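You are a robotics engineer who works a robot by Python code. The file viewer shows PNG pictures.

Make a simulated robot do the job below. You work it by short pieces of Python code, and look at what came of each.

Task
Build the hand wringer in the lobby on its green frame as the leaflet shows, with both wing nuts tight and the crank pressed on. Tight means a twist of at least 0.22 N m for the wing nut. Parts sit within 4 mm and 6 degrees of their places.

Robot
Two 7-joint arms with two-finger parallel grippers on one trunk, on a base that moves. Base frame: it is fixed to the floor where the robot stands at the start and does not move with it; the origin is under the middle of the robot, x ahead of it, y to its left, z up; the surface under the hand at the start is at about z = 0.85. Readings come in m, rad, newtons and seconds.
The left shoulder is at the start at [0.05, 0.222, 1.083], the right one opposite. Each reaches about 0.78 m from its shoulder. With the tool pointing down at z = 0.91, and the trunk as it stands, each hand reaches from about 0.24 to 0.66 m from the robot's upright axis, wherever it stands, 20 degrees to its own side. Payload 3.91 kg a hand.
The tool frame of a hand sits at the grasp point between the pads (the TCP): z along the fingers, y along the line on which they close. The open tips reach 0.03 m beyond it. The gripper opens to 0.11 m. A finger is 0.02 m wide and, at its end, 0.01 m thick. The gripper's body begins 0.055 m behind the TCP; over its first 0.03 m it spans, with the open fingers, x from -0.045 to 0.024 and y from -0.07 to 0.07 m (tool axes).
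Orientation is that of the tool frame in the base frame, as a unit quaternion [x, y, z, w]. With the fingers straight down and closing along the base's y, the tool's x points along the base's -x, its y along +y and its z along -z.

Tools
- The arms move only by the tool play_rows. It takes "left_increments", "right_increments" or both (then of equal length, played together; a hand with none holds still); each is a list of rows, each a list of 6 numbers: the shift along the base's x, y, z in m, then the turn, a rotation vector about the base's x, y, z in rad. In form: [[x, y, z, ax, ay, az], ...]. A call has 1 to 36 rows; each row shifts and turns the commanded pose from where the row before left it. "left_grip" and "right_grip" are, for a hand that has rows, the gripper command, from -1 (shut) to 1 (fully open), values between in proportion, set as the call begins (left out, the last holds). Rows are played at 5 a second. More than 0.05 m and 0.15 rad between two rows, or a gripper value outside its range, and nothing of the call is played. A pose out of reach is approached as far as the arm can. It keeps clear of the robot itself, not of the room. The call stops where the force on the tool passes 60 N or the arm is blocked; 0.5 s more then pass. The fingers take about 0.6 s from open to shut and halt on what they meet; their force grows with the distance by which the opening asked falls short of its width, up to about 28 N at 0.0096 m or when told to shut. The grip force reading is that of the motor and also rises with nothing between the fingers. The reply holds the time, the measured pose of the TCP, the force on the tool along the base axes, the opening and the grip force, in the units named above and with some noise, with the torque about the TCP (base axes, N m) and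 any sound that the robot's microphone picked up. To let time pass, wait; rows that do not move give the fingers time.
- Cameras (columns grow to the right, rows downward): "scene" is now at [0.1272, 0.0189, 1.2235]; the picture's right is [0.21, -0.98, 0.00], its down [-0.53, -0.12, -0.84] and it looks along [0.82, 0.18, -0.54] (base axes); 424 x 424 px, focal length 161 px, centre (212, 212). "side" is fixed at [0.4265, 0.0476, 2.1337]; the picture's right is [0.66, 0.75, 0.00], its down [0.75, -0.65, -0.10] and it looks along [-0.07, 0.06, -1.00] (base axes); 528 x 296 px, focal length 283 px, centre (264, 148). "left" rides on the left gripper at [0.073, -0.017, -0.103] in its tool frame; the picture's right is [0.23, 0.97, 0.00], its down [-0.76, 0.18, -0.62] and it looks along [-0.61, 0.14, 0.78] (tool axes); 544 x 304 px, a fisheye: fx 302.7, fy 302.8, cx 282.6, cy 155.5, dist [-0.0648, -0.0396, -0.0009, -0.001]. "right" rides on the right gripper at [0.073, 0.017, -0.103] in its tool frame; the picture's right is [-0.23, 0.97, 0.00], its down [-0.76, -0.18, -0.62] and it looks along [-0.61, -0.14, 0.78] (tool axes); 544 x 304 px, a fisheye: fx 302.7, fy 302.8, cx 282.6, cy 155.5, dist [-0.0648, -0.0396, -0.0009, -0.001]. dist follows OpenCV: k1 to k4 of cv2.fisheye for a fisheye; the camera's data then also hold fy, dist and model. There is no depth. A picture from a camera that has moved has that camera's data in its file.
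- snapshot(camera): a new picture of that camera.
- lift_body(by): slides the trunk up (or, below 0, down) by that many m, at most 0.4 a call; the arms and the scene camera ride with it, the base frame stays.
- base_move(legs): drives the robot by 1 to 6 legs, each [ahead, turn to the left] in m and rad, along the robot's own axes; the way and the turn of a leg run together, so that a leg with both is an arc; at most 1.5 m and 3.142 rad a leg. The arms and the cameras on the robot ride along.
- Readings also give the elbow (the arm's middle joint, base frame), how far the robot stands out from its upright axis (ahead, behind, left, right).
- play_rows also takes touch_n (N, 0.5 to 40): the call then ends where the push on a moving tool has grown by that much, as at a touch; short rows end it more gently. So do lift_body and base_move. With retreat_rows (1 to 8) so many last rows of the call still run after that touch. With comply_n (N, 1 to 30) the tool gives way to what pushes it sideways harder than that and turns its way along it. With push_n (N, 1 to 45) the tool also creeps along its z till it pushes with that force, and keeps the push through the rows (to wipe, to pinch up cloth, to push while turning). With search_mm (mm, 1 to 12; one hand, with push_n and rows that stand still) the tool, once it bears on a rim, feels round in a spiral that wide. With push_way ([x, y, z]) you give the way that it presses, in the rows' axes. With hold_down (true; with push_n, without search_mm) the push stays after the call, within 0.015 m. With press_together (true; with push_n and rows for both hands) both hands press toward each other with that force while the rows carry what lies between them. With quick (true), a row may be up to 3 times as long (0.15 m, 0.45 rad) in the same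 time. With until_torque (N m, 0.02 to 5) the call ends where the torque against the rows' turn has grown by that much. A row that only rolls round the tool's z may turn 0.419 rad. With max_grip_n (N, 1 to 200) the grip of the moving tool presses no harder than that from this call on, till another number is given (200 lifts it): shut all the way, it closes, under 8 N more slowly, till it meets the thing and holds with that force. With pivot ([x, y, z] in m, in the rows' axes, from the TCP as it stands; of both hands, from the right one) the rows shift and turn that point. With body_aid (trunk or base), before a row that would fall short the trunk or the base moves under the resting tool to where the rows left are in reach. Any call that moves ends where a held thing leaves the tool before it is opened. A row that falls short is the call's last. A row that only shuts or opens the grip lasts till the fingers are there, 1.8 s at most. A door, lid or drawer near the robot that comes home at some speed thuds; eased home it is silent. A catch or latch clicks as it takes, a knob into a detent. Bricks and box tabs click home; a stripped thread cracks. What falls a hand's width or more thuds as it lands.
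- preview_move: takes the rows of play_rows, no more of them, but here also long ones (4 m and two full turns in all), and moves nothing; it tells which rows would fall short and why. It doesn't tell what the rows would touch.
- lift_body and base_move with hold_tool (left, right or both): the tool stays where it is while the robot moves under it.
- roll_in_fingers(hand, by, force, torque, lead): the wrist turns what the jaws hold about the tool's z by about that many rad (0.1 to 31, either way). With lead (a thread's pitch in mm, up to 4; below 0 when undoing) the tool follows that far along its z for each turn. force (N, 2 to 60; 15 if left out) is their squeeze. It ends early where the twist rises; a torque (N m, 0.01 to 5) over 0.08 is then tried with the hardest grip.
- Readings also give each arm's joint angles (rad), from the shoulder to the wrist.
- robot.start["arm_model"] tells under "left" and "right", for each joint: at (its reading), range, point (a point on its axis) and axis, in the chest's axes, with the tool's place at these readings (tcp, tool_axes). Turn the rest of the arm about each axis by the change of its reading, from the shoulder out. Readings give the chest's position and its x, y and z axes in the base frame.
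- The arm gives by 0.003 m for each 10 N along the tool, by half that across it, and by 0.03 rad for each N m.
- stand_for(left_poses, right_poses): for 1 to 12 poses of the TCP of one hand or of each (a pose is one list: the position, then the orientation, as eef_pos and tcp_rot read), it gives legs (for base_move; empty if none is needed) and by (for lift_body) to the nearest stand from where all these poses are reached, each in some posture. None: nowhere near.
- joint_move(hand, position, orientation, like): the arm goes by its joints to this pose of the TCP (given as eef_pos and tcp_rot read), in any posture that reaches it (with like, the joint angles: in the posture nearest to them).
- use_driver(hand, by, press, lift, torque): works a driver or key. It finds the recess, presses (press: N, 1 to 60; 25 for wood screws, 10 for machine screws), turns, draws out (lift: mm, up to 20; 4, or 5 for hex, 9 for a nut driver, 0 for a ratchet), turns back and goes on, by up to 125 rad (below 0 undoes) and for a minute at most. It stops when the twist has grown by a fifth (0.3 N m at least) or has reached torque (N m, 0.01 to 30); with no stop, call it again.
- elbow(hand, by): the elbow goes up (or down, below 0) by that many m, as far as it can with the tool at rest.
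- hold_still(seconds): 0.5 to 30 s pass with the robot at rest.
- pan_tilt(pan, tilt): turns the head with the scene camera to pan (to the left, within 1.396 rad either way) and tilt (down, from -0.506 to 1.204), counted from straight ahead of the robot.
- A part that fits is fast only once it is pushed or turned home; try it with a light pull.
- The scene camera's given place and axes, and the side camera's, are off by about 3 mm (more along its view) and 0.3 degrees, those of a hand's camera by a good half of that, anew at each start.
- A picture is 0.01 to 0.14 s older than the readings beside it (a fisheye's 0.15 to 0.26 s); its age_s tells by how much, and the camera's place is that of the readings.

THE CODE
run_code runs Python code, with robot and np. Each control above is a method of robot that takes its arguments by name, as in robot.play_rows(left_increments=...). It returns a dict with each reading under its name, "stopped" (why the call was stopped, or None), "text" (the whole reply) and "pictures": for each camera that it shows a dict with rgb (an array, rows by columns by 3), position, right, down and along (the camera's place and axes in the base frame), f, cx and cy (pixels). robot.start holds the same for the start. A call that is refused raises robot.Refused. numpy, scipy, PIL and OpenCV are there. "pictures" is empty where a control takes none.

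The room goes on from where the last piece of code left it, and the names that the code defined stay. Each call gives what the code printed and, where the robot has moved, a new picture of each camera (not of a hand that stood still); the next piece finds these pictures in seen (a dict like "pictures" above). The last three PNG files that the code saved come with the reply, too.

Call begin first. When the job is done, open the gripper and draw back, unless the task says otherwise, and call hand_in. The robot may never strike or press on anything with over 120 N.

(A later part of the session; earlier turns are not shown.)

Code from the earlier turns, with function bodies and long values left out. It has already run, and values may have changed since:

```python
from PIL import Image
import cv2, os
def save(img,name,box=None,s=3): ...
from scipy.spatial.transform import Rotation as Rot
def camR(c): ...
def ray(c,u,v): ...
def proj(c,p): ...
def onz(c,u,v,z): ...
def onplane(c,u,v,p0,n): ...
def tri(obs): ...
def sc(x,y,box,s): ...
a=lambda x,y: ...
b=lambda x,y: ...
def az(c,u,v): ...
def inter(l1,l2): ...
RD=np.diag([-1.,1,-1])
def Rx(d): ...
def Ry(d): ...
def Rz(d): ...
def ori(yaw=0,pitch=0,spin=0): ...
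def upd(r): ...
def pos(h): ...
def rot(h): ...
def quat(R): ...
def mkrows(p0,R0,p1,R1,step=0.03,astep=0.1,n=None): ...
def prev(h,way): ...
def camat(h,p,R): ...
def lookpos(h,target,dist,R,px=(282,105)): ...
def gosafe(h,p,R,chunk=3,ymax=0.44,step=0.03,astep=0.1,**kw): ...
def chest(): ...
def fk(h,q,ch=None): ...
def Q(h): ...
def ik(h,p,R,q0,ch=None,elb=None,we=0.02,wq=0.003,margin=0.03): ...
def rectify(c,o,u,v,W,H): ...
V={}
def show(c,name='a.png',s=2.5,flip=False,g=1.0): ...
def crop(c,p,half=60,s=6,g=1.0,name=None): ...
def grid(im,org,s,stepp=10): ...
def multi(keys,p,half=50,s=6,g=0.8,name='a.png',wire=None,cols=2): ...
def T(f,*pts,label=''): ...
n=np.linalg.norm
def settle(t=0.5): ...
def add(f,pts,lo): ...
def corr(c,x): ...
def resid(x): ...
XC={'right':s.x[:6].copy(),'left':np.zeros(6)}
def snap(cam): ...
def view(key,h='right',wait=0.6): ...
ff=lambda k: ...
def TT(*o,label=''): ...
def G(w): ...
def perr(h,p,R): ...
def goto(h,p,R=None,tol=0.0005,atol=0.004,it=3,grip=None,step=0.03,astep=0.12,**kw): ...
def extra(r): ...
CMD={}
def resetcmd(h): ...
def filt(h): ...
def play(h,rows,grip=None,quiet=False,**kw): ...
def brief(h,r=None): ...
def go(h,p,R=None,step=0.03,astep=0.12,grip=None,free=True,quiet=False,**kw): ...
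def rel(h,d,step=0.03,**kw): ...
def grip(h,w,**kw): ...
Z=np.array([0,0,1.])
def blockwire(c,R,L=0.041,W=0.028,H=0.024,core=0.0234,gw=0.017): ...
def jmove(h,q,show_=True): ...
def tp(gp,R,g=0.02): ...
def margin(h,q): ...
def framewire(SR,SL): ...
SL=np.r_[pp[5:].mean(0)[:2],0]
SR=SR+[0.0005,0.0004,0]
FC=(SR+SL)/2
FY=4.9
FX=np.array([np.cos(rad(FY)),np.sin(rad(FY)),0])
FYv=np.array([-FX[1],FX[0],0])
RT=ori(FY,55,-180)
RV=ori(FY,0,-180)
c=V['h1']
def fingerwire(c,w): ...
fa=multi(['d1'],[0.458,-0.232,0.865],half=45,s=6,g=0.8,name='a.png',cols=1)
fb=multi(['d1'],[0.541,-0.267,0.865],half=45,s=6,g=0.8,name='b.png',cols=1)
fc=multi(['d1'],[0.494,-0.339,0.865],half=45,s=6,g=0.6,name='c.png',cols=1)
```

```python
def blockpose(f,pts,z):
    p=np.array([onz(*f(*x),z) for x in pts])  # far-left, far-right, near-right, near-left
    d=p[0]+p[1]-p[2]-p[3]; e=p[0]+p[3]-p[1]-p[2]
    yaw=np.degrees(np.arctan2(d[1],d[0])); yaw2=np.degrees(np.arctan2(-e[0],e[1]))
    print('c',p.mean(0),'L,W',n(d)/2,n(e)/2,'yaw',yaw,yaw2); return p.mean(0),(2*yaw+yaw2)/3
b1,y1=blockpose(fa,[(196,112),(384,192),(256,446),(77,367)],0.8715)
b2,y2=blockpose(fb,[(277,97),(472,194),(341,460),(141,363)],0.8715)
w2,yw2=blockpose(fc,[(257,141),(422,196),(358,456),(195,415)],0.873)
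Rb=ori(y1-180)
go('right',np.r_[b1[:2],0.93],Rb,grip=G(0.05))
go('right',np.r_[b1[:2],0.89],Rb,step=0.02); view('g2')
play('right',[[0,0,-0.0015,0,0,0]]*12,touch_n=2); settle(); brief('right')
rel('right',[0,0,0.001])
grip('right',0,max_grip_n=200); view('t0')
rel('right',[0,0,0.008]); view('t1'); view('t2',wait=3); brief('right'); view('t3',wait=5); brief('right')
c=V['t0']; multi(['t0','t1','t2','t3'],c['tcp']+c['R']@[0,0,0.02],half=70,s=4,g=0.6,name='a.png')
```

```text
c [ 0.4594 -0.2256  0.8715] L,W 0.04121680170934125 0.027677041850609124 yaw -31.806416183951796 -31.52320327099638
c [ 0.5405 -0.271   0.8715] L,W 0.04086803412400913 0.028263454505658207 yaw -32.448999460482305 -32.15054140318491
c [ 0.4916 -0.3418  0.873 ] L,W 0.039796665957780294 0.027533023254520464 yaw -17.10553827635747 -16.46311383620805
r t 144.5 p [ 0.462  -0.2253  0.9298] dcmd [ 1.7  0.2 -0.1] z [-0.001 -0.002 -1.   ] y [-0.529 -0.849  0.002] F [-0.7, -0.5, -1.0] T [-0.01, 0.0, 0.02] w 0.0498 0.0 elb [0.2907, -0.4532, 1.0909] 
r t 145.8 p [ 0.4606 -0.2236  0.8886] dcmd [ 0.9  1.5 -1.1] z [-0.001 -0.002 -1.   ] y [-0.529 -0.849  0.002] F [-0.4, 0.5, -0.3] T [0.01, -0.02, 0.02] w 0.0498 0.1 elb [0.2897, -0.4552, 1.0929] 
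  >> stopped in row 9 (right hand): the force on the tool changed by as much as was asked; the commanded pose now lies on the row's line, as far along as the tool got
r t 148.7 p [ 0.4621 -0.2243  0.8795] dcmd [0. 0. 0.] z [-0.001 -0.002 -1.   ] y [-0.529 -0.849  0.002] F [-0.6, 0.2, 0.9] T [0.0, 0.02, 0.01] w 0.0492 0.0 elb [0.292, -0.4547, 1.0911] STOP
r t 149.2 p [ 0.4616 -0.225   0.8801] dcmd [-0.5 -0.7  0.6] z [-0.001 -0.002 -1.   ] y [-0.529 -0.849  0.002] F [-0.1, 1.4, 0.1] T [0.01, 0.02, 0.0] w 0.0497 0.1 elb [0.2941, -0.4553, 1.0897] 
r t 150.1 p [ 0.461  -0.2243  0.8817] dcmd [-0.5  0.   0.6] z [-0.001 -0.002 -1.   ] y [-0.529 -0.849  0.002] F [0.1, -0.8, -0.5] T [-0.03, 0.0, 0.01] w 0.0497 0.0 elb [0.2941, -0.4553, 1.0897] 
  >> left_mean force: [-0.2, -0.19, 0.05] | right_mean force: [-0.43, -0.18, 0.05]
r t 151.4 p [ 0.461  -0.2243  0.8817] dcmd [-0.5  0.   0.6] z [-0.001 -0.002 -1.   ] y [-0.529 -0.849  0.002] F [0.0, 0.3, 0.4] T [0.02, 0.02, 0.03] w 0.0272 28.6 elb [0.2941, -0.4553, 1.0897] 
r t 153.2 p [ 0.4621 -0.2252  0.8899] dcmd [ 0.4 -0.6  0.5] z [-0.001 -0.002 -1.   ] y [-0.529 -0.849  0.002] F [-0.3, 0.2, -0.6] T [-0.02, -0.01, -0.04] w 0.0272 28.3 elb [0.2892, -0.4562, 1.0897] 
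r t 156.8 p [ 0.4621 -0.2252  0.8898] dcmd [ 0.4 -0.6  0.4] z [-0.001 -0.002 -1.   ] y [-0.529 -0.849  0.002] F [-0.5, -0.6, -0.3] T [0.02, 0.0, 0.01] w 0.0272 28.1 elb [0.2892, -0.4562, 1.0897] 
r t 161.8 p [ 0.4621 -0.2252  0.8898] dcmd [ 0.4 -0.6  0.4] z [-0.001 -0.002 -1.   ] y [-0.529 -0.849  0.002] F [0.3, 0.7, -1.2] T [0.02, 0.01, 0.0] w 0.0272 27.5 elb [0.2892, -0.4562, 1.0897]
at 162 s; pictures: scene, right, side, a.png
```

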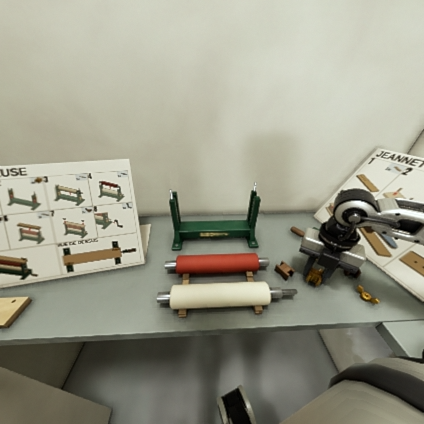

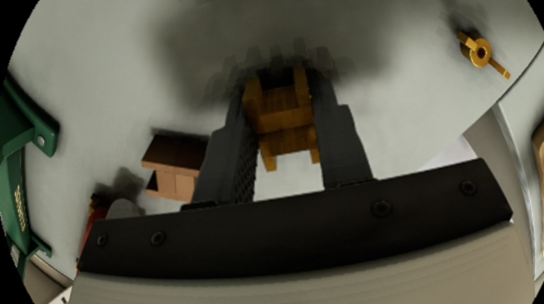

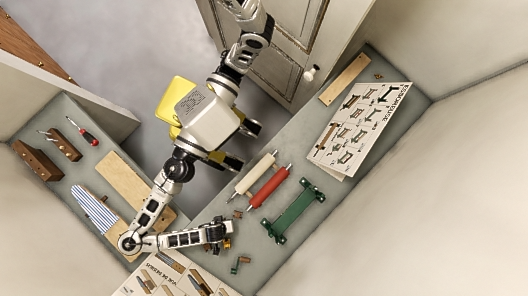

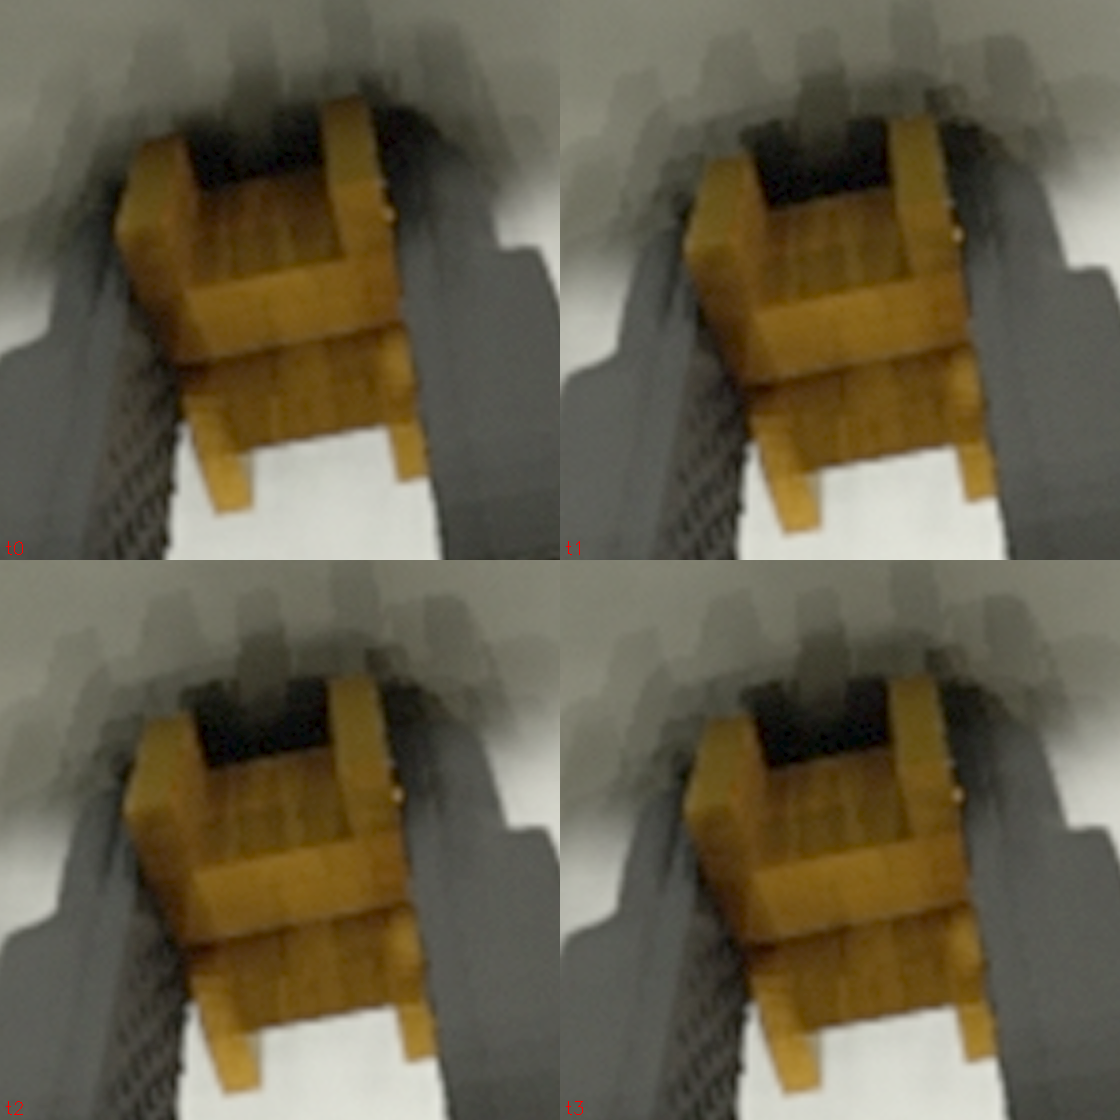

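```python
pz=CMD['right'][0].copy()
go('right',pz,ori(y1-180+35),astep=0.11); view('t4')
go('right',pz+[0.0,0,0.004],ori(y1-180),astep=0.11); view('t5')
go('right',pz+[-0.02,0,0.004],ori(FY-180),astep=0.11); view('t6')
def raw(keys,box=(200,40,370,190),s=4,g=0.6,name='a.png',cols=2):
    ims=[]
    for k in keys:
        im=(255*(V[k]['rgb']/255.)**g).astype(np.uint8)[box[1]:box[3],box[0]:box[2]]
        im=cv2.resize(im,None,fx=s,fy=s,interpolation=cv2.INTER_CUBIC); cv2.putText(im,k,(5,im.shape[0]-6),0,0.6,(255,0,0),1); ims.append(im)
    while len(ims)%cols: ims.append(np.zeros_like(ims[0]))
    Image.fromarray(np.vstack([np.hstack(ims[i:i+cols]) for i in range(0,len(ims),cols)])).save(name)
raw(['t0','t4','t5','t6'])
```

```text
r t 163.9 p [ 0.4602 -0.225   0.8881] dcmd [-1.1 -0.3 -1. ] z [-0.     0.002 -1.   ] y [ 0.058 -0.998 -0.002] F [-0.1, 0.4, -1.5] T [0.0, 0.0, -0.03] w 0.0272 28.0 elb [0.2916, -0.4573, 1.0933] 
r t 166.6 p [ 0.4624 -0.225   0.8912] dcmd [ 0.5 -0.3 -1.7] z [ 0.005  0.005 -1.   ] y [-0.524 -0.852 -0.007] F [-0.4, 0.0, -1.5] T [0.0, 0.02, 0.01] w 0.0272 27.5 elb [0.2872, -0.4558, 1.0985] 
r t 169.3 p [ 0.4412 -0.2253  0.8923] dcmd [-0.4 -0.6 -0.9] z [-0.     0.004 -1.   ] y [ 0.088 -0.996 -0.004] F [0.7, -0.3, -1.5] T [-0.03, 0.04, -0.02] w 0.0272 28.3 elb [0.274, -0.463, 1.0933]
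at 170 s; pictures: scene, right, side, a.png
```

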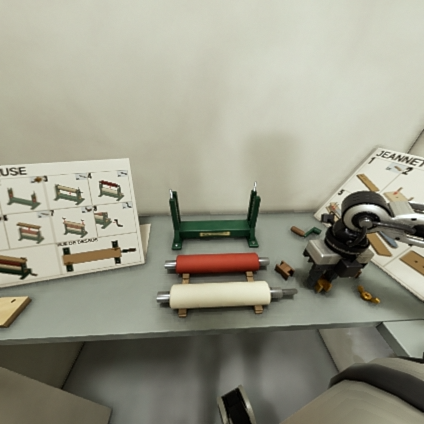

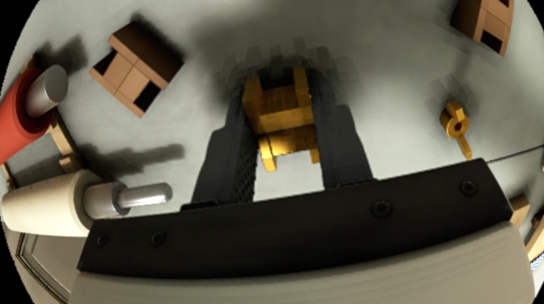

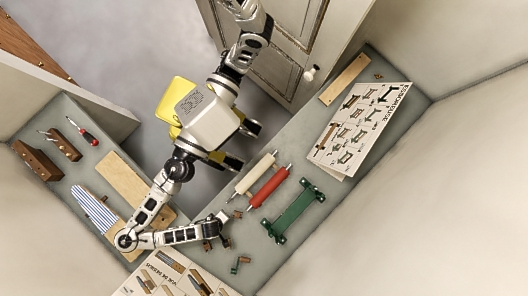

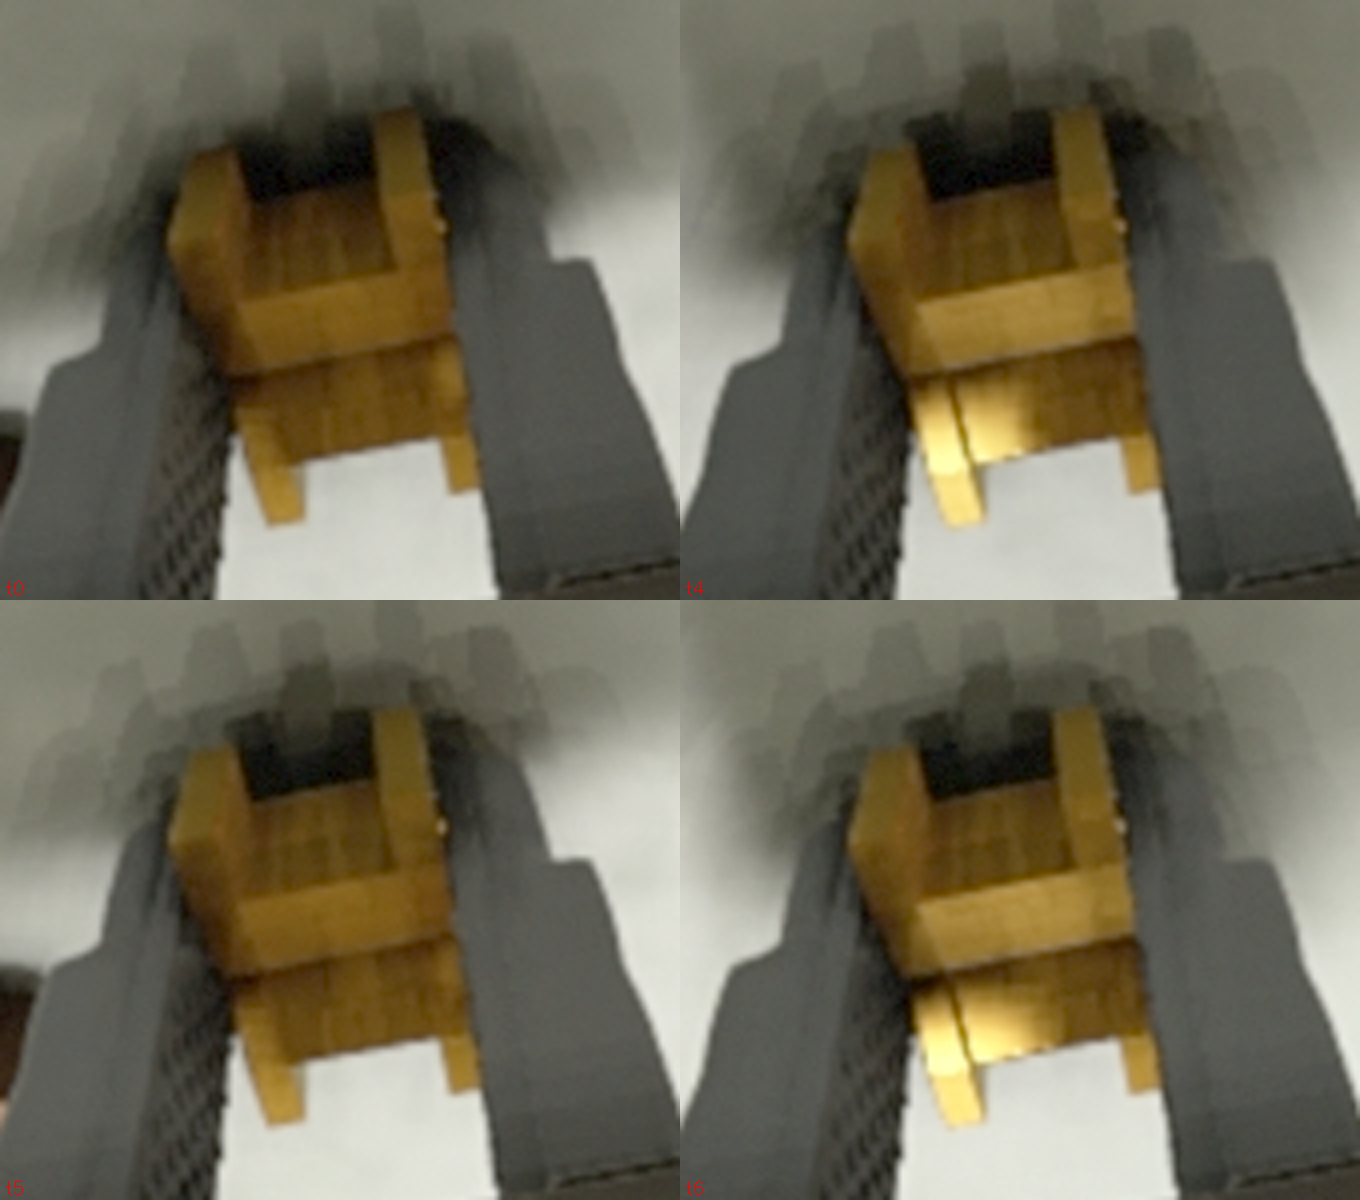

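```python
class Halt(Exception): pass
def go(h,p,R=None,step=0.025,astep=0.1,grip=None,free=True,quiet=False,ok=False,**kw):
    R=CMD[h][1] if R is None else R
    r=play(h,mkrows(CMD[h][0],CMD[h][1],p,R,step,astep),grip,quiet=True,**kw)
    if (r['stopped'] or 'out of reach' in r['text']) and not ok: brief(h); raise Halt(r['stopped'])
    if free and not r['stopped']: settle(); filt(h)
    if not quiet: brief(h)
    return r
def via(h,*pts,R=None,**kw):
    for p in pts: go(h,p,R,free=False,quiet=True,**kw)
def rel(h,d,step=0.02,**kw): return go(h,CMD[h][0]+np.array(d),None,step,**kw)
def touch(h,d,nrow,f=2.5,**kw):
    r=play(h,[np.r_[d,0,0,0]]*nrow,touch_n=f,quiet=True,**kw); st=r['stopped']; settle(); brief(h); return st
via('right',[0.445,-0.225,0.975],[0.53,0.034,0.975],R=RV,step=0.02)
go('right',FC+0.97*Z,RV,step=0.02); go('right',FC+0.938*Z,RV,step=0.015); view('h2')
touch('right',[0,0,-0.0015],14); view('h3')
raw(['t6','h2','h3'])
```

```text
r t 176.5 p [0.6235 0.0416 0.9689] dcmd [-1.1 -0.6 -0.9] z [-0.     0.002 -1.   ] y [ 0.09  -0.996 -0.002] F [-0.2, 0.1, -2.0] T [0.01, 0.03, -0.01] w 0.0272 28.1 elb [0.5005, -0.2173, 1.1426] 
r t 178.0 p [0.6228 0.0441 0.9381] dcmd [-1.6  1.4  0.1] z [-0.     0.002 -1.   ] y [ 0.088 -0.996 -0.002] F [-0.4, 0.5, -1.1] T [0.02, -0.02, 0.02] w 0.0272 28.3 elb [0.5036, -0.2162, 1.128] 
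  >> stopped in row 11 (right hand): the force on the tool changed by as much as was asked; the commanded pose now lies on the row's line, as far along as the tool got
r t 181.7 p [0.627  0.0412 0.927 ] dcmd [ 1.4 -1.1 -0.4] z [-0.     0.004 -1.   ] y [ 0.09  -0.996 -0.004] F [-0.2, 1.2, 0.8] T [0.0, -0.02, 0.0] w 0.0272 28.1 elb [0.5003, -0.2187, 1.124]
at 182 s; pictures: scene, right, side, a.png
```

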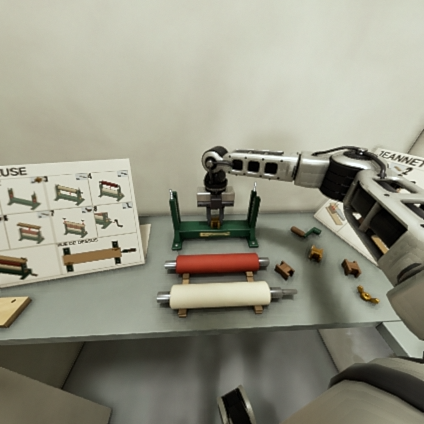

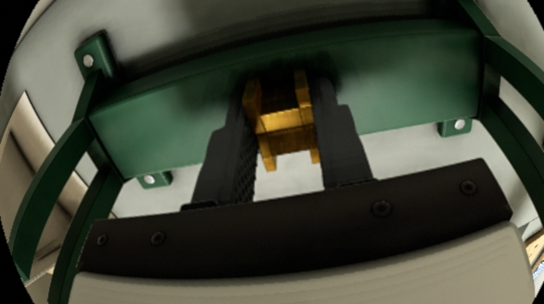

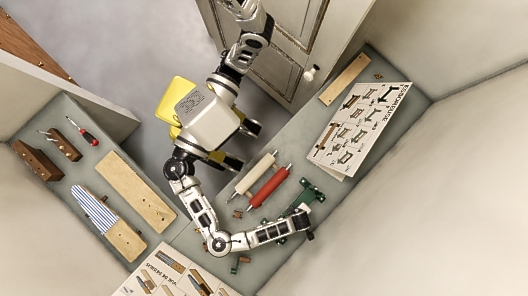

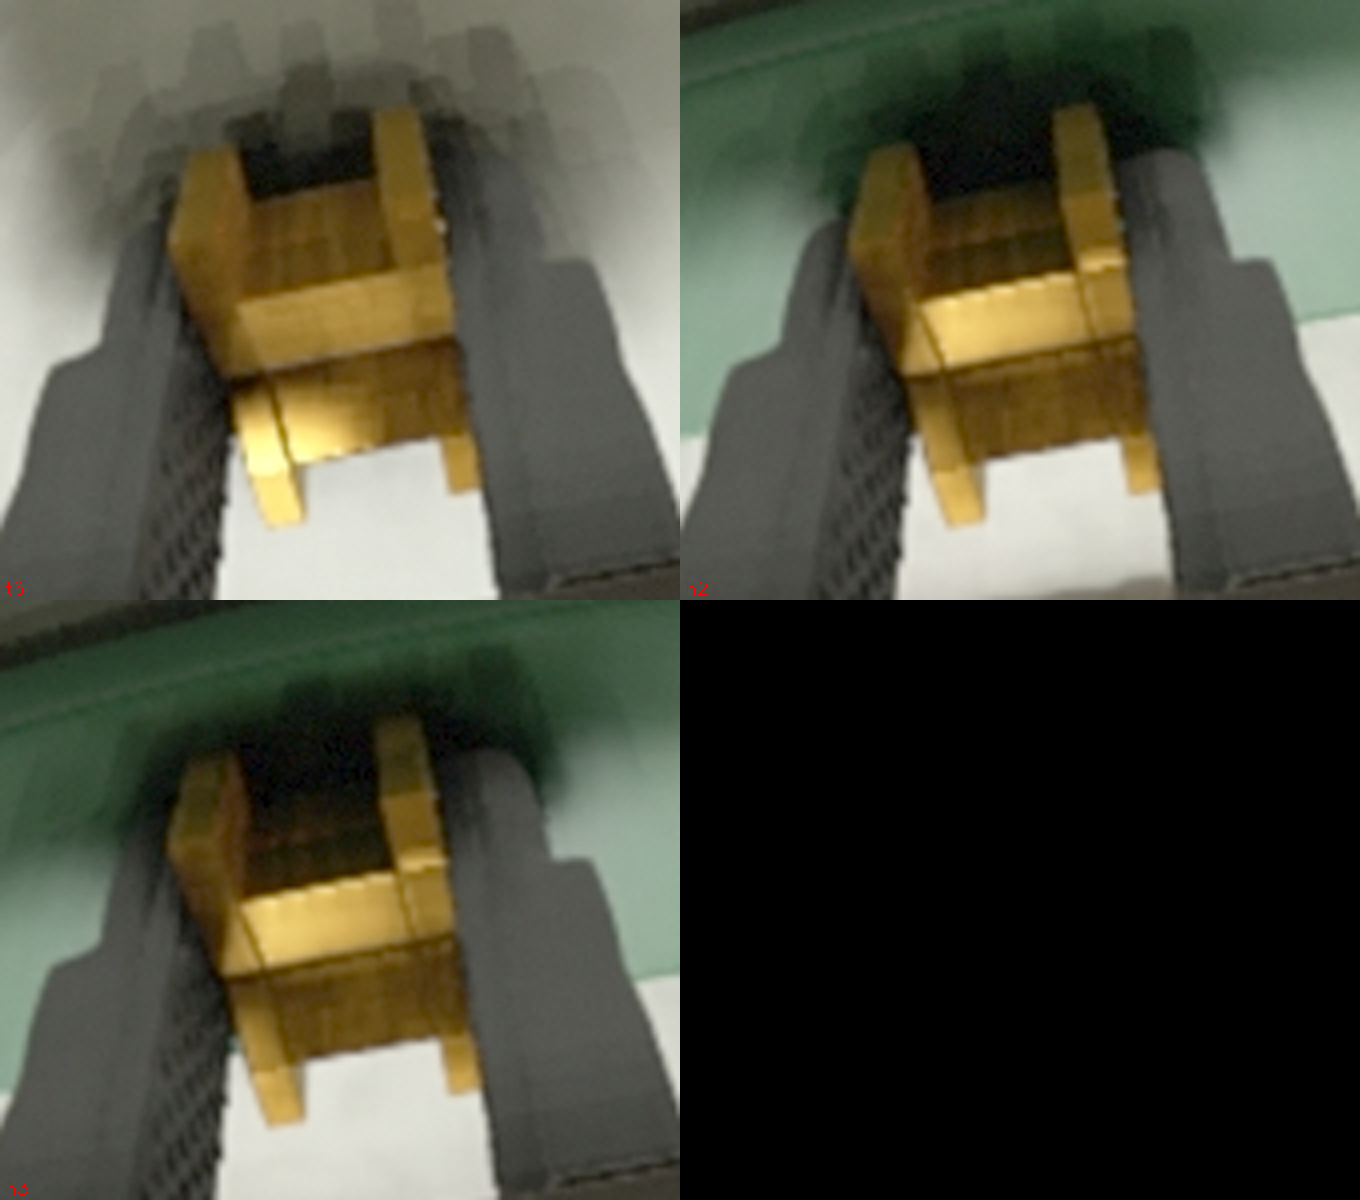

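```python
grip('right',0.05); Bc=np.r_[CMD['right'][0][:2],0]
rel('right',[0,0,0.02])
def tiptcp(T_,R): return np.array(T_)-0.03*R[:,2]
for pit in (20,40,55):
    R_=ori(FY,pit,-180); go('right',tiptcp(Bc+0.01*FX*pit/55+0.918*Z,R_),R_,free=pit==55,quiet=pit!=55)
view('r1')
fa=multi(['r1'],Bc+0.91*Z,half=70,s=6,g=0.7,cols=1,wire=blockwire(Bc+0.917*Z,Rz(FY),H=0.022))
save(snap('scene'),'b.png',(150,140,300,290),6)
```

```text
>> left_mean force: [0.12, -0.01, -0.35] | right_mean force: [-0.08, -0.13, 0.35]
r t 183.6 p [0.6271 0.0412 0.927 ] dcmd [ 1.5 -1.1 -0.4] z [-0.     0.002 -1.   ] y [ 0.09  -0.996 -0.002] F [0.5, 1.3, -0.1] T [-0.02, 0.01, -0.04] w 0.05 0.1 elb [0.5003, -0.2187, 1.124] 
r t 184.9 p [0.6254 0.0436 0.9477] dcmd [-0.1  0.6  0.1] z [-0.     0.002 -1.   ] y [ 0.09  -0.996 -0.002] F [0.5, 0.3, -0.1] T [-0.01, 0.01, -0.02] w 0.05 0.2 elb [0.5013, -0.2179, 1.1334] 
r t 188.7 p [0.6109 0.0395 0.9349] dcmd [-0.1 -1.  -0.2] z [ 0.814  0.071 -0.576] y [ 0.085 -0.996 -0.003] F [0.3, 0.2, -0.1] T [-0.01, 0.03, 0.01] w 0.05 0.1 elb [0.4942, -0.2488, 1.1254]
at 189 s; pictures: scene, right, side, a.png, b.png
```

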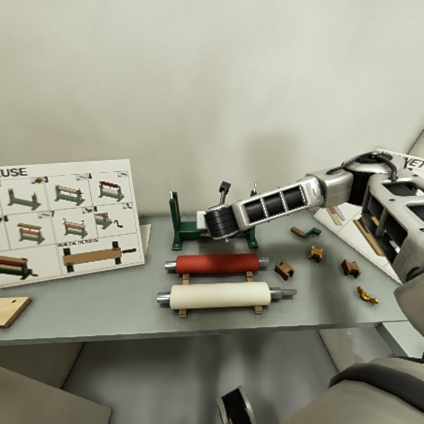

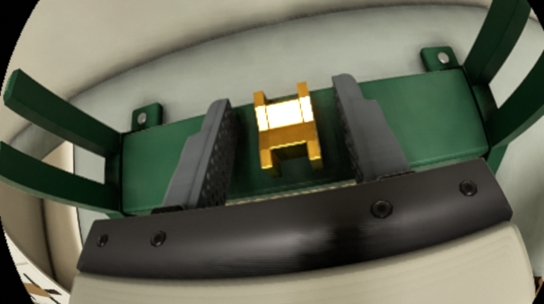

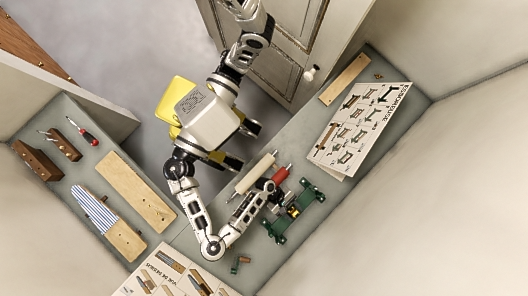

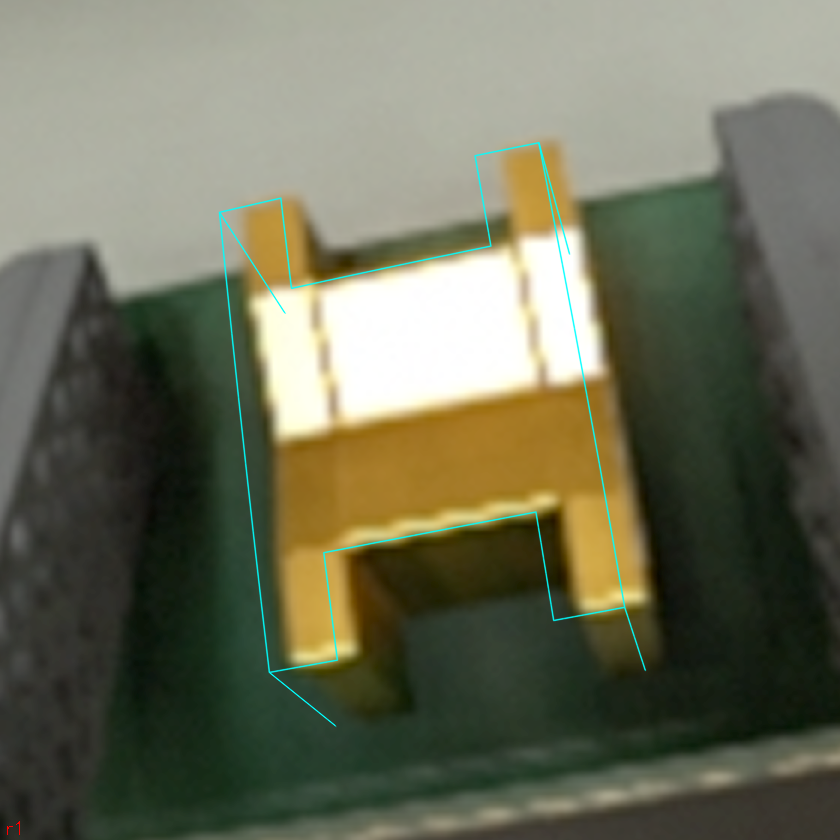

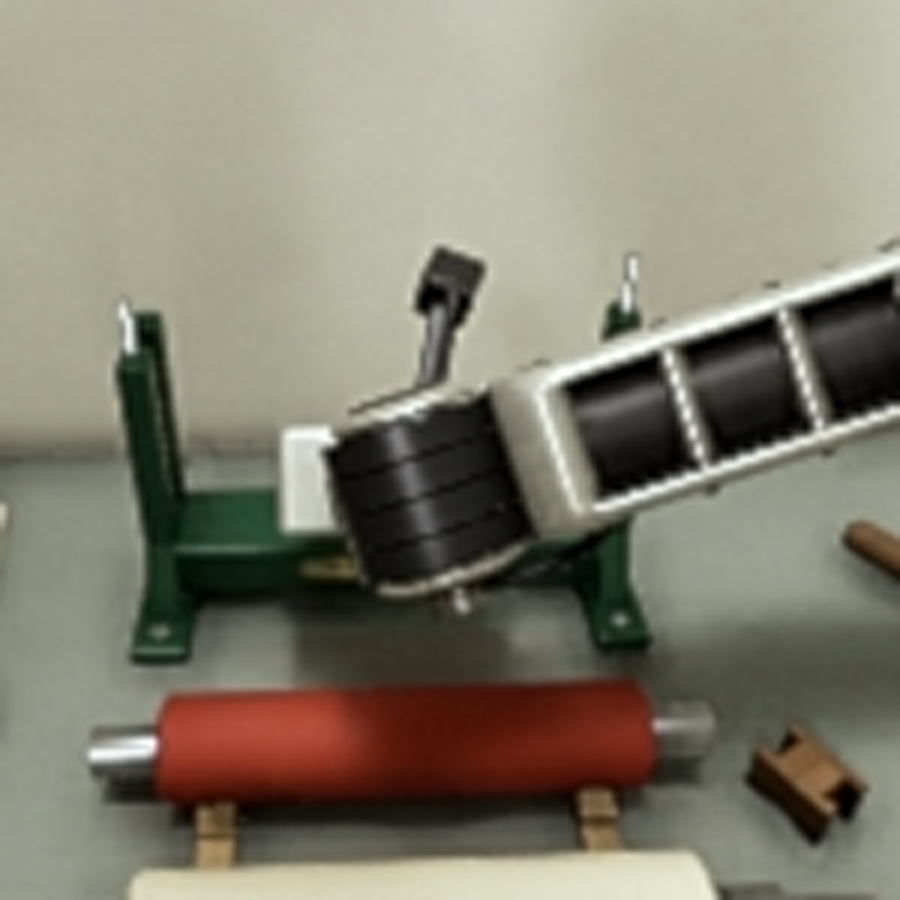

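```python
bp,yy=blockpose(fa,[(243,206),(559,141),(650,601),(292,668)],0.917)
rel('right',-0.001*FYv-0.007*Z)
touch('right',[0,0,-0.0015],10,f=2)
rel('right',[0,0,0.0015])
grip('right',0); view('r2')
rel('right',[0,0,0.006]); view('r3',wait=2)
rel('right',-0.03*FYv+0.004*Z); view('r4')
raw(['r2','r3','r4'],box=(200,50,370,200))
fa=multi(['r2'],bp,half=60,s=8,g=0.7,cols=1,name='b.png')
```

```text
c [0.6257 0.0404 0.917 ] L,W 0.04084760143499471 0.027848181418721706 yaw 4.892842612448123 4.696715310547081
r t 190.3 p [0.611  0.0379 0.9283] dcmd [-0.1 -1.2  0.1] z [ 0.814  0.072 -0.576] y [ 0.087 -0.996 -0.002] F [0.7, 0.2, 0.4] T [-0.03, 0.0, 0.0] w 0.05 0.0 elb [0.4929, -0.2483, 1.1196] 
  >> stopped in row 7 (right hand): the force on the tool changed by as much as was asked; the commanded pose now lies on the row's line, as far along as the tool got
r t 192.6 p [0.6107 0.0382 0.9203] dcmd [ 0.  -0.1  0. ] z [ 0.814  0.07  -0.576] y [ 0.084 -0.996 -0.001] F [1.0, 0.0, 0.6] T [-0.01, -0.04, -0.01] w 0.05 0.1 elb [0.4923, -0.2485, 1.1169] 
r t 193.7 p [0.6101 0.0379 0.9223] dcmd [-0.3 -0.2  0.2] z [ 0.814  0.071 -0.576] y [ 0.085 -0.996 -0.003] F [0.8, -0.1, -0.3] T [0.02, -0.01, 0.01] w 0.05 0.1 elb [0.4923, -0.2485, 1.1169] 
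  >> left_mean force: [-0.17, 0.0, 0.11] | right_mean force: [0.04, 0.16, 0.1]
r t 194.9 p [0.6101 0.038  0.9223] dcmd [-0.3 -0.1  0.2] z [ 0.814  0.071 -0.576] y [ 0.085 -0.996 -0.003] F [-0.3, -0.4, 0.2] T [0.03, -0.01, 0.04] w 0.0269 27.9 elb [0.4923, -0.2485, 1.1169] 
r t 196.6 p [0.6104 0.0378 0.9279] dcmd [ 0.  -0.2 -0.1] z [ 0.814  0.071 -0.576] y [ 0.085 -0.996 -0.003] F [-0.5, 0.0, -1.0] T [-0.01, -0.04, 0.03] w 0.0269 27.6 elb [0.4931, -0.2493, 1.1203] 
r t 199.9 p [0.6136 0.0098 0.9323] dcmd [0.5 1.3 0.2] z [ 0.814  0.071 -0.576] y [ 0.085 -0.996 -0.003] F [-0.6, -0.4, -1.4] T [-0.03, 0.04, -0.02] w 0.0269 28.3 elb [0.4821, -0.2777, 1.1199]
at 200 s; pictures: scene, right, side, a.png, b.png
```

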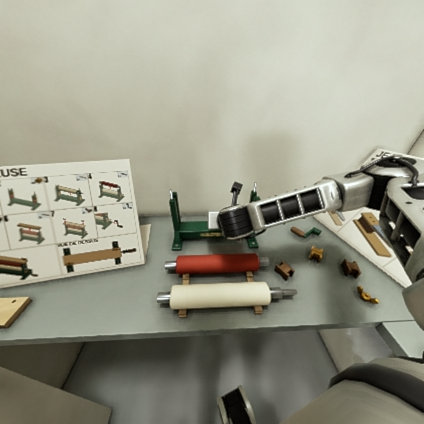

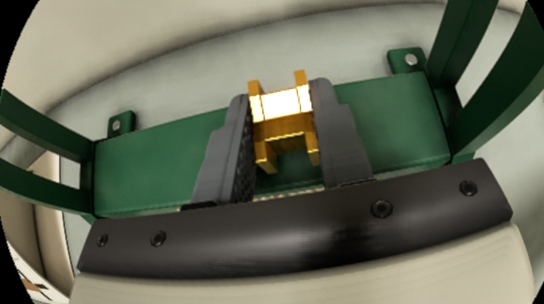

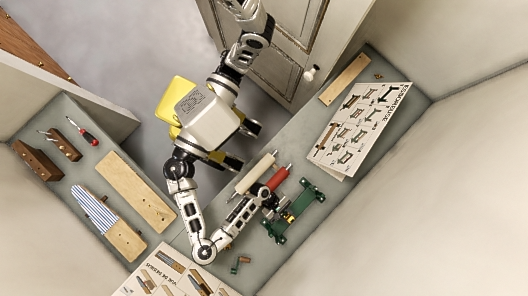

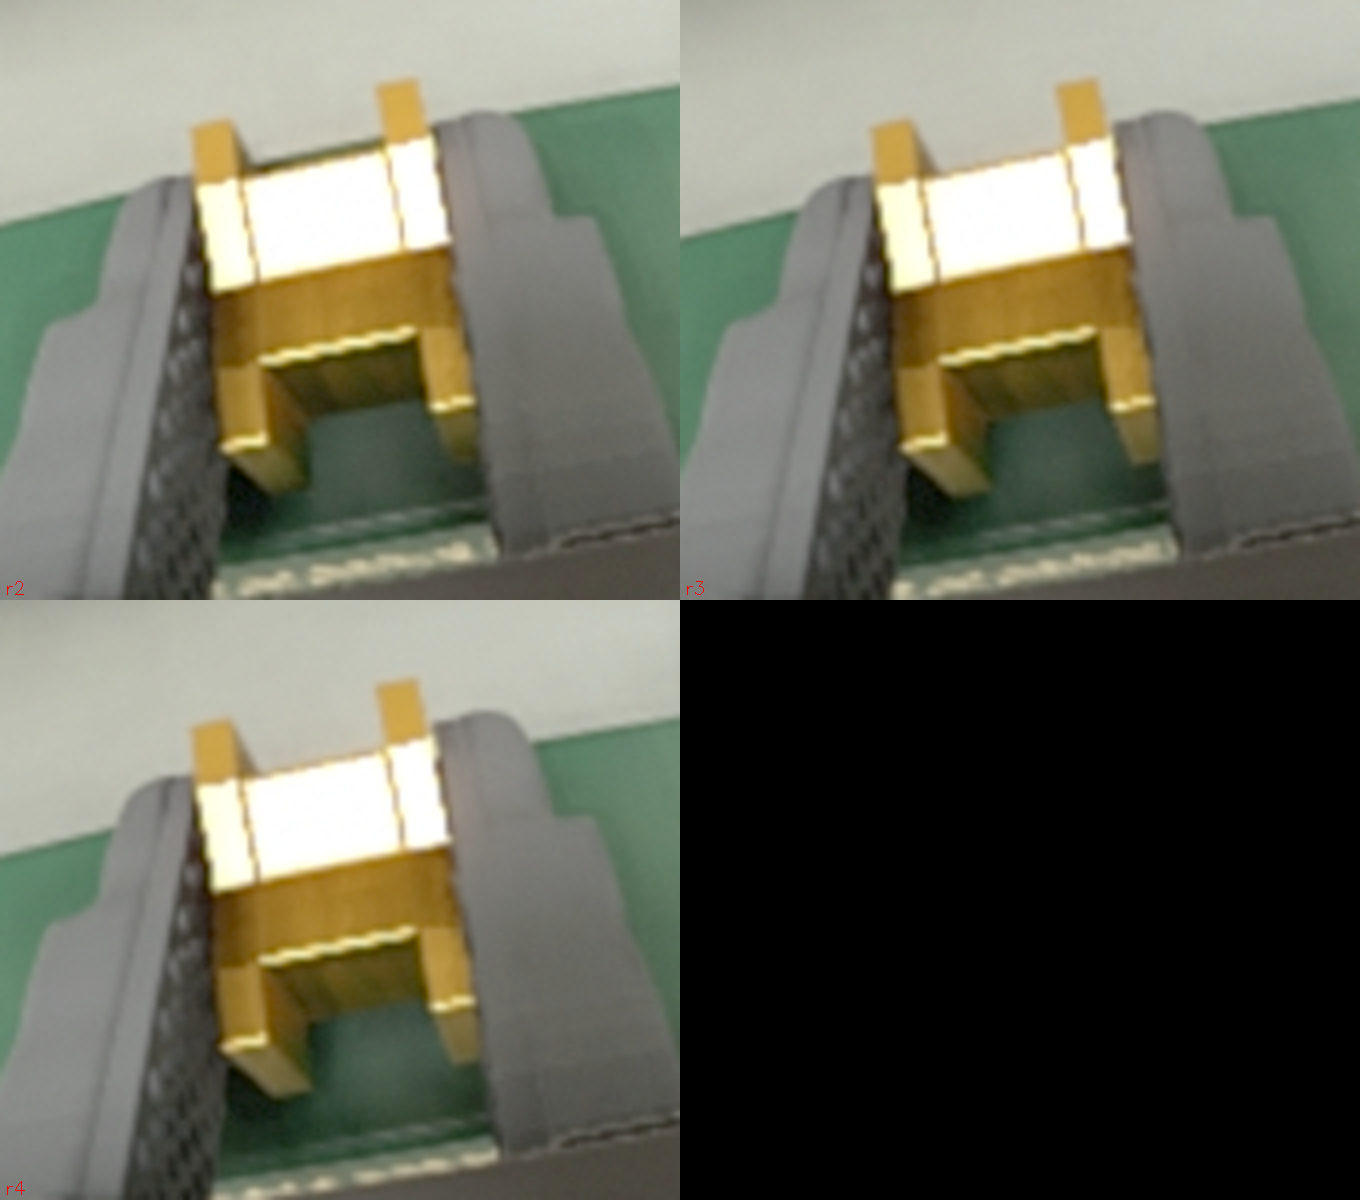

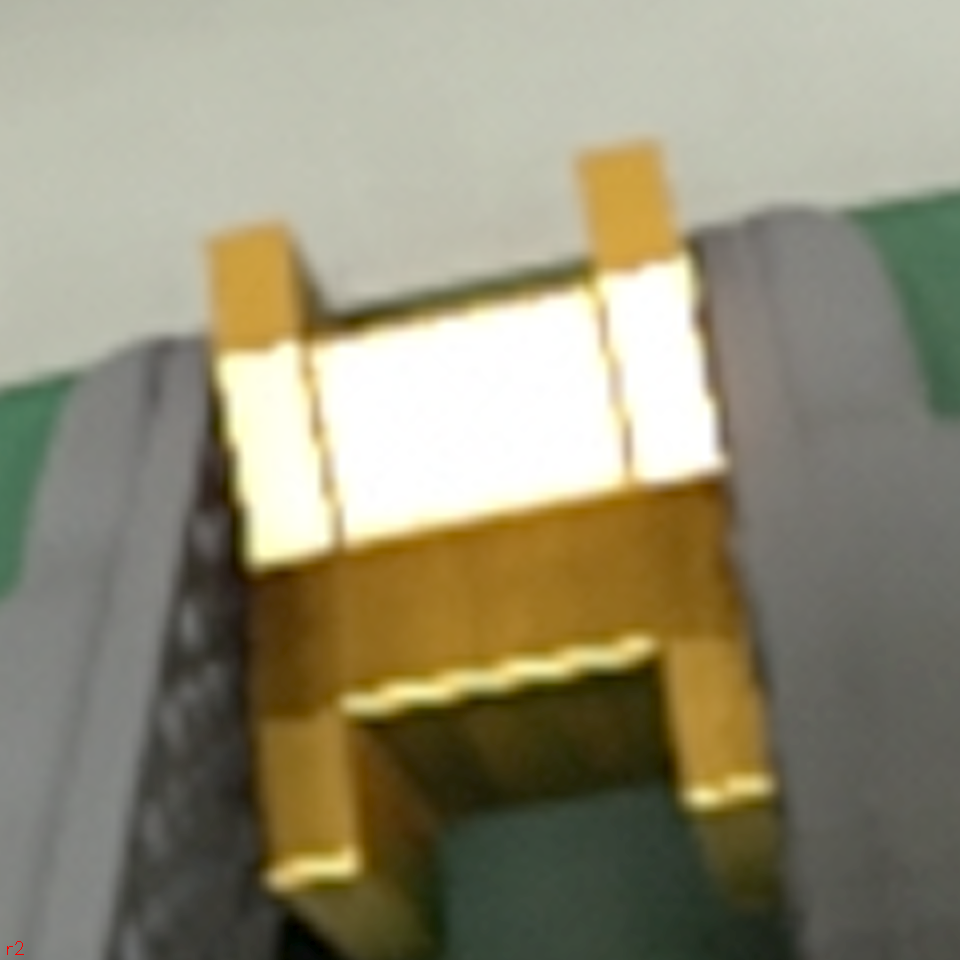

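```python
bp,yy=blockpose(fa,[(205,242),(657,138),(776,791),(267,888)],0.917)
c=V['r2']; off=c['R'].T@(bp-c['tcp']); Roff=c['R'].T@Rz(yy); print(off,bp-c['tcp'])
def tcpfor(topc,R,off): return np.array(topc)-R@off
up=CMD['right'][0].copy(); up[2]=tcpfor(SR+1.075*Z,RT,off)[2]
prev('right',[(up,RT),(tcpfor(SR+1.075*Z,RT,off),RT),(tcpfor(SR+0.92*Z,RT,off),RT)])
via('right',up,R=RT,step=0.02); go('right',tcpfor(SR+1.075*Z,RT,off),RT,step=0.02); view('i0')
go('right',tcpfor(SR+1.043*Z,RT,off),RT,step=0.01,touch_n=3); view('i1')
c=V['i1']
fa=multi(['i1'],SR+1.02*Z,half=80,s=6,g=0.7,cols=1,name='a.png',wire=framewire(SR,SL)+blockwire(c['tcp']+c['R']@off,c['R']@Roff,H=0.022))
fb=multi(['i0','i1'],SR+1.03*Z,half=70,s=5,g=0.7,name='b.png')
```

```text
c [0.6251 0.041  0.917 ] L,W 0.04078740630868711 0.027849420074737813 yaw 4.523583526442931 5.39889728038603
[ 0.0044 -0.0017  0.0155] [ 0.015   0.003  -0.0053]
5 rows: every row is in reach
r t 204.6 p [ 0.621  -0.0842  1.0801] dcmd [ 0.4  0.8 -0.1] z [ 0.817  0.067 -0.573] y [ 0.084 -0.996  0.003] F [0.1, -0.5, -0.6] T [0.03, 0.02, 0.0] w 0.0269 28.2 elb [0.4125, -0.3774, 1.1555] 
r t 207.5 p [ 0.6221 -0.0848  1.0467] dcmd [ 1.3  0.4 -1.2] z [ 0.817  0.067 -0.573] y [ 0.084 -0.996  0.003] F [-0.3, 0.5, -1.2] T [0.0, -0.02, -0.01] w 0.0269 28.0 elb [0.4132, -0.3822, 1.1436]
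at 208 s; pictures: scene, right, side, a.png, b.png
```

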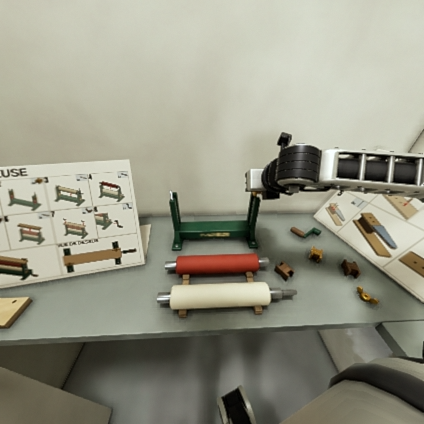

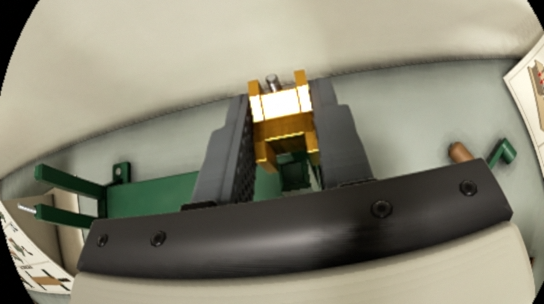

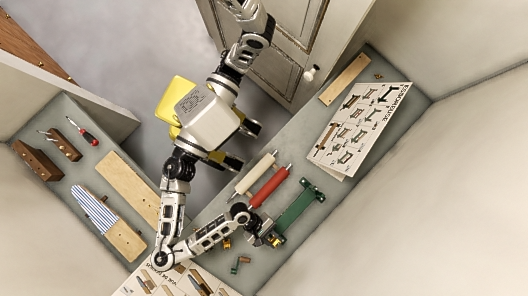

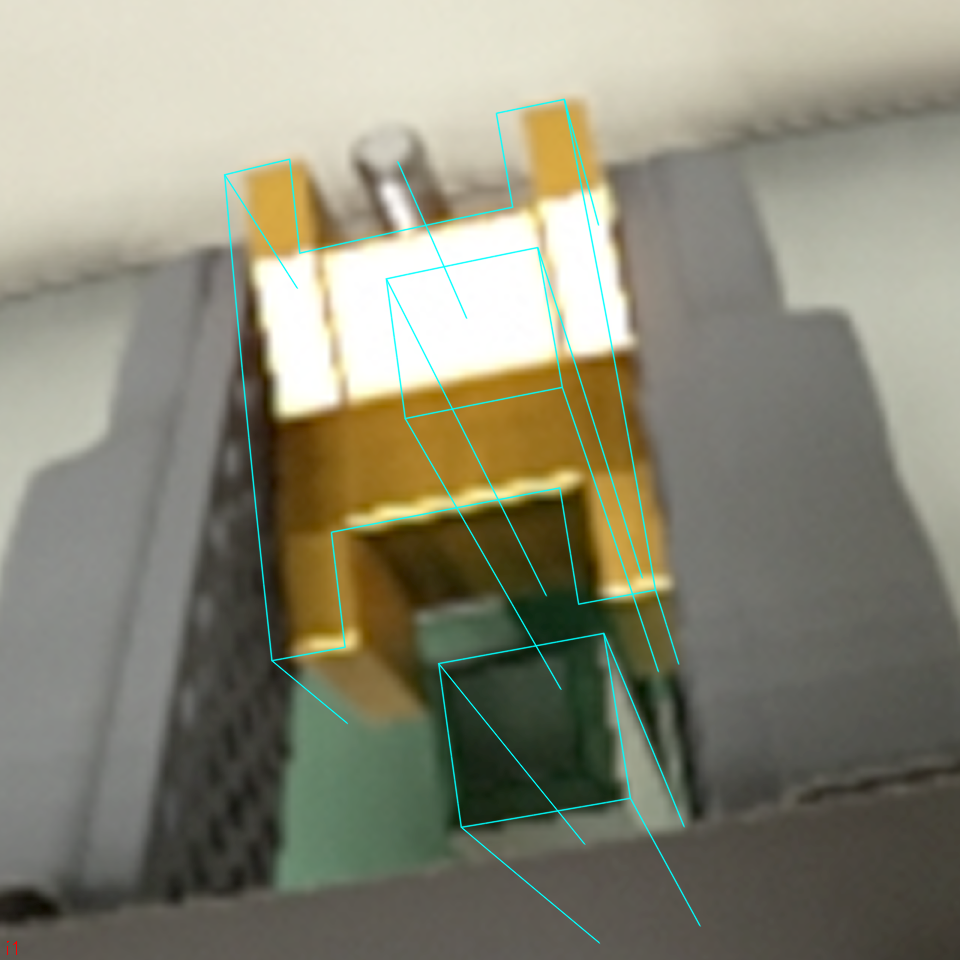

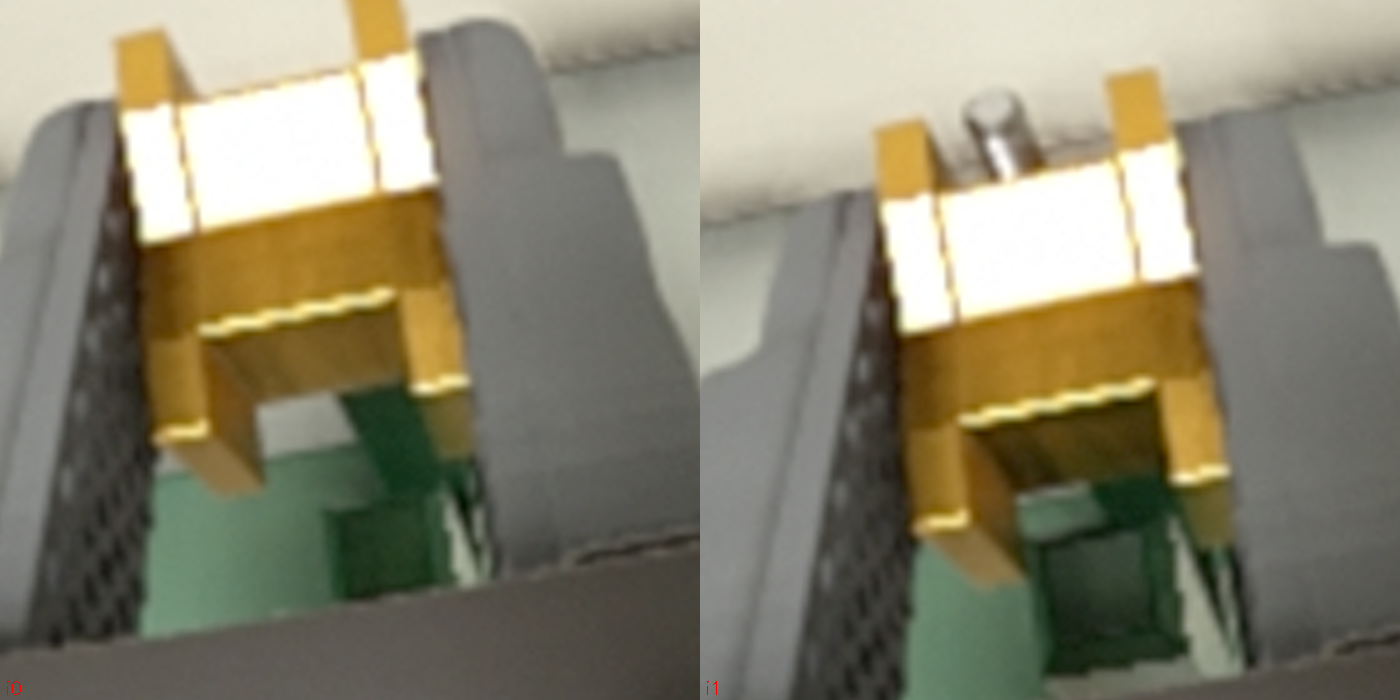

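```python
ms=[(c['R'].T@(c['position']-c['tcp']),c['R'].T@camR(c)) for k,c in V.items() if 'tcp' in c]
mp=np.array([m[0] for m in ms]); print(mp.mean(0),np.median(mp,0),mp.std(0),len(ms))
MP=np.median(mp,0); MR=Rot.from_matrix(np.array([m[1] for m in ms])).mean().as_matrix()
print([ (k,((c['R'].T@(c['position']-c['tcp'])-MP)*1e3).round(1)) for k,c in V.items() if k in('r2','r3','r4','i0','i1','h1','g1')])
def fixtcp(c):
    c['R']=camR(c)@MR.T; c['tcp']=c['position']-c['R']@MP; return c
for k,c in V.items():
    if 'tcp' in c: fixtcp(c)
def snap(cam):
    c=robot.snapshot(camera=cam)['pictures'][cam]
    if cam=='right': c=fixtcp(corr(c,XC[cam]))
    return c
c=V['r2']; off=c['R'].T@(bp-c['tcp']); Roff=c['R'].T@Rz(yy); print(off)
rel('right',0.0024*FYv-0.004*Z); view('i2'); c=V['i2']
fa=multi(['i2'],SR+1.02*Z,half=80,s=6,g=0.7,cols=1,name='a.png',wire=framewire(SR,SL)+blockwire(c['tcp']+c['R']@off,c['R']@Roff,H=0.022))
```

```text
[ 0.0703  0.0169 -0.1004] [ 0.0703  0.017  -0.1005] [0.001  0.0009 0.001 ] 27
[('g1', array([-0.5,  0.6,  0.5])), ('h1', array([ 0. ,  0.8, -1.1])), ('r2', array([ 1.1, -1.8, -0.6])), ('r3', array([ 0.4, -1.7, -0.3])), ('r4', array([1. , 0.4, 0. ])), ('i0', array([ 1.1, -0.5, -0.4])), ('i1', array([ 0.9, -0.5, -0.7]))]
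[0.0033 0.0002 0.016 ]
r t 209.1 p [ 0.6206 -0.0816  1.0441] dcmd [-0.   0.9  0.1] z [ 0.817  0.067 -0.573] y [ 0.084 -0.996  0.003] F [-0.4, -0.2, -0.7] T [0.01, -0.02, 0.01] w 0.0269 27.7 elb [0.418, -0.379, 1.1422]
at 210 s; pictures: scene, right, side, a.png
```

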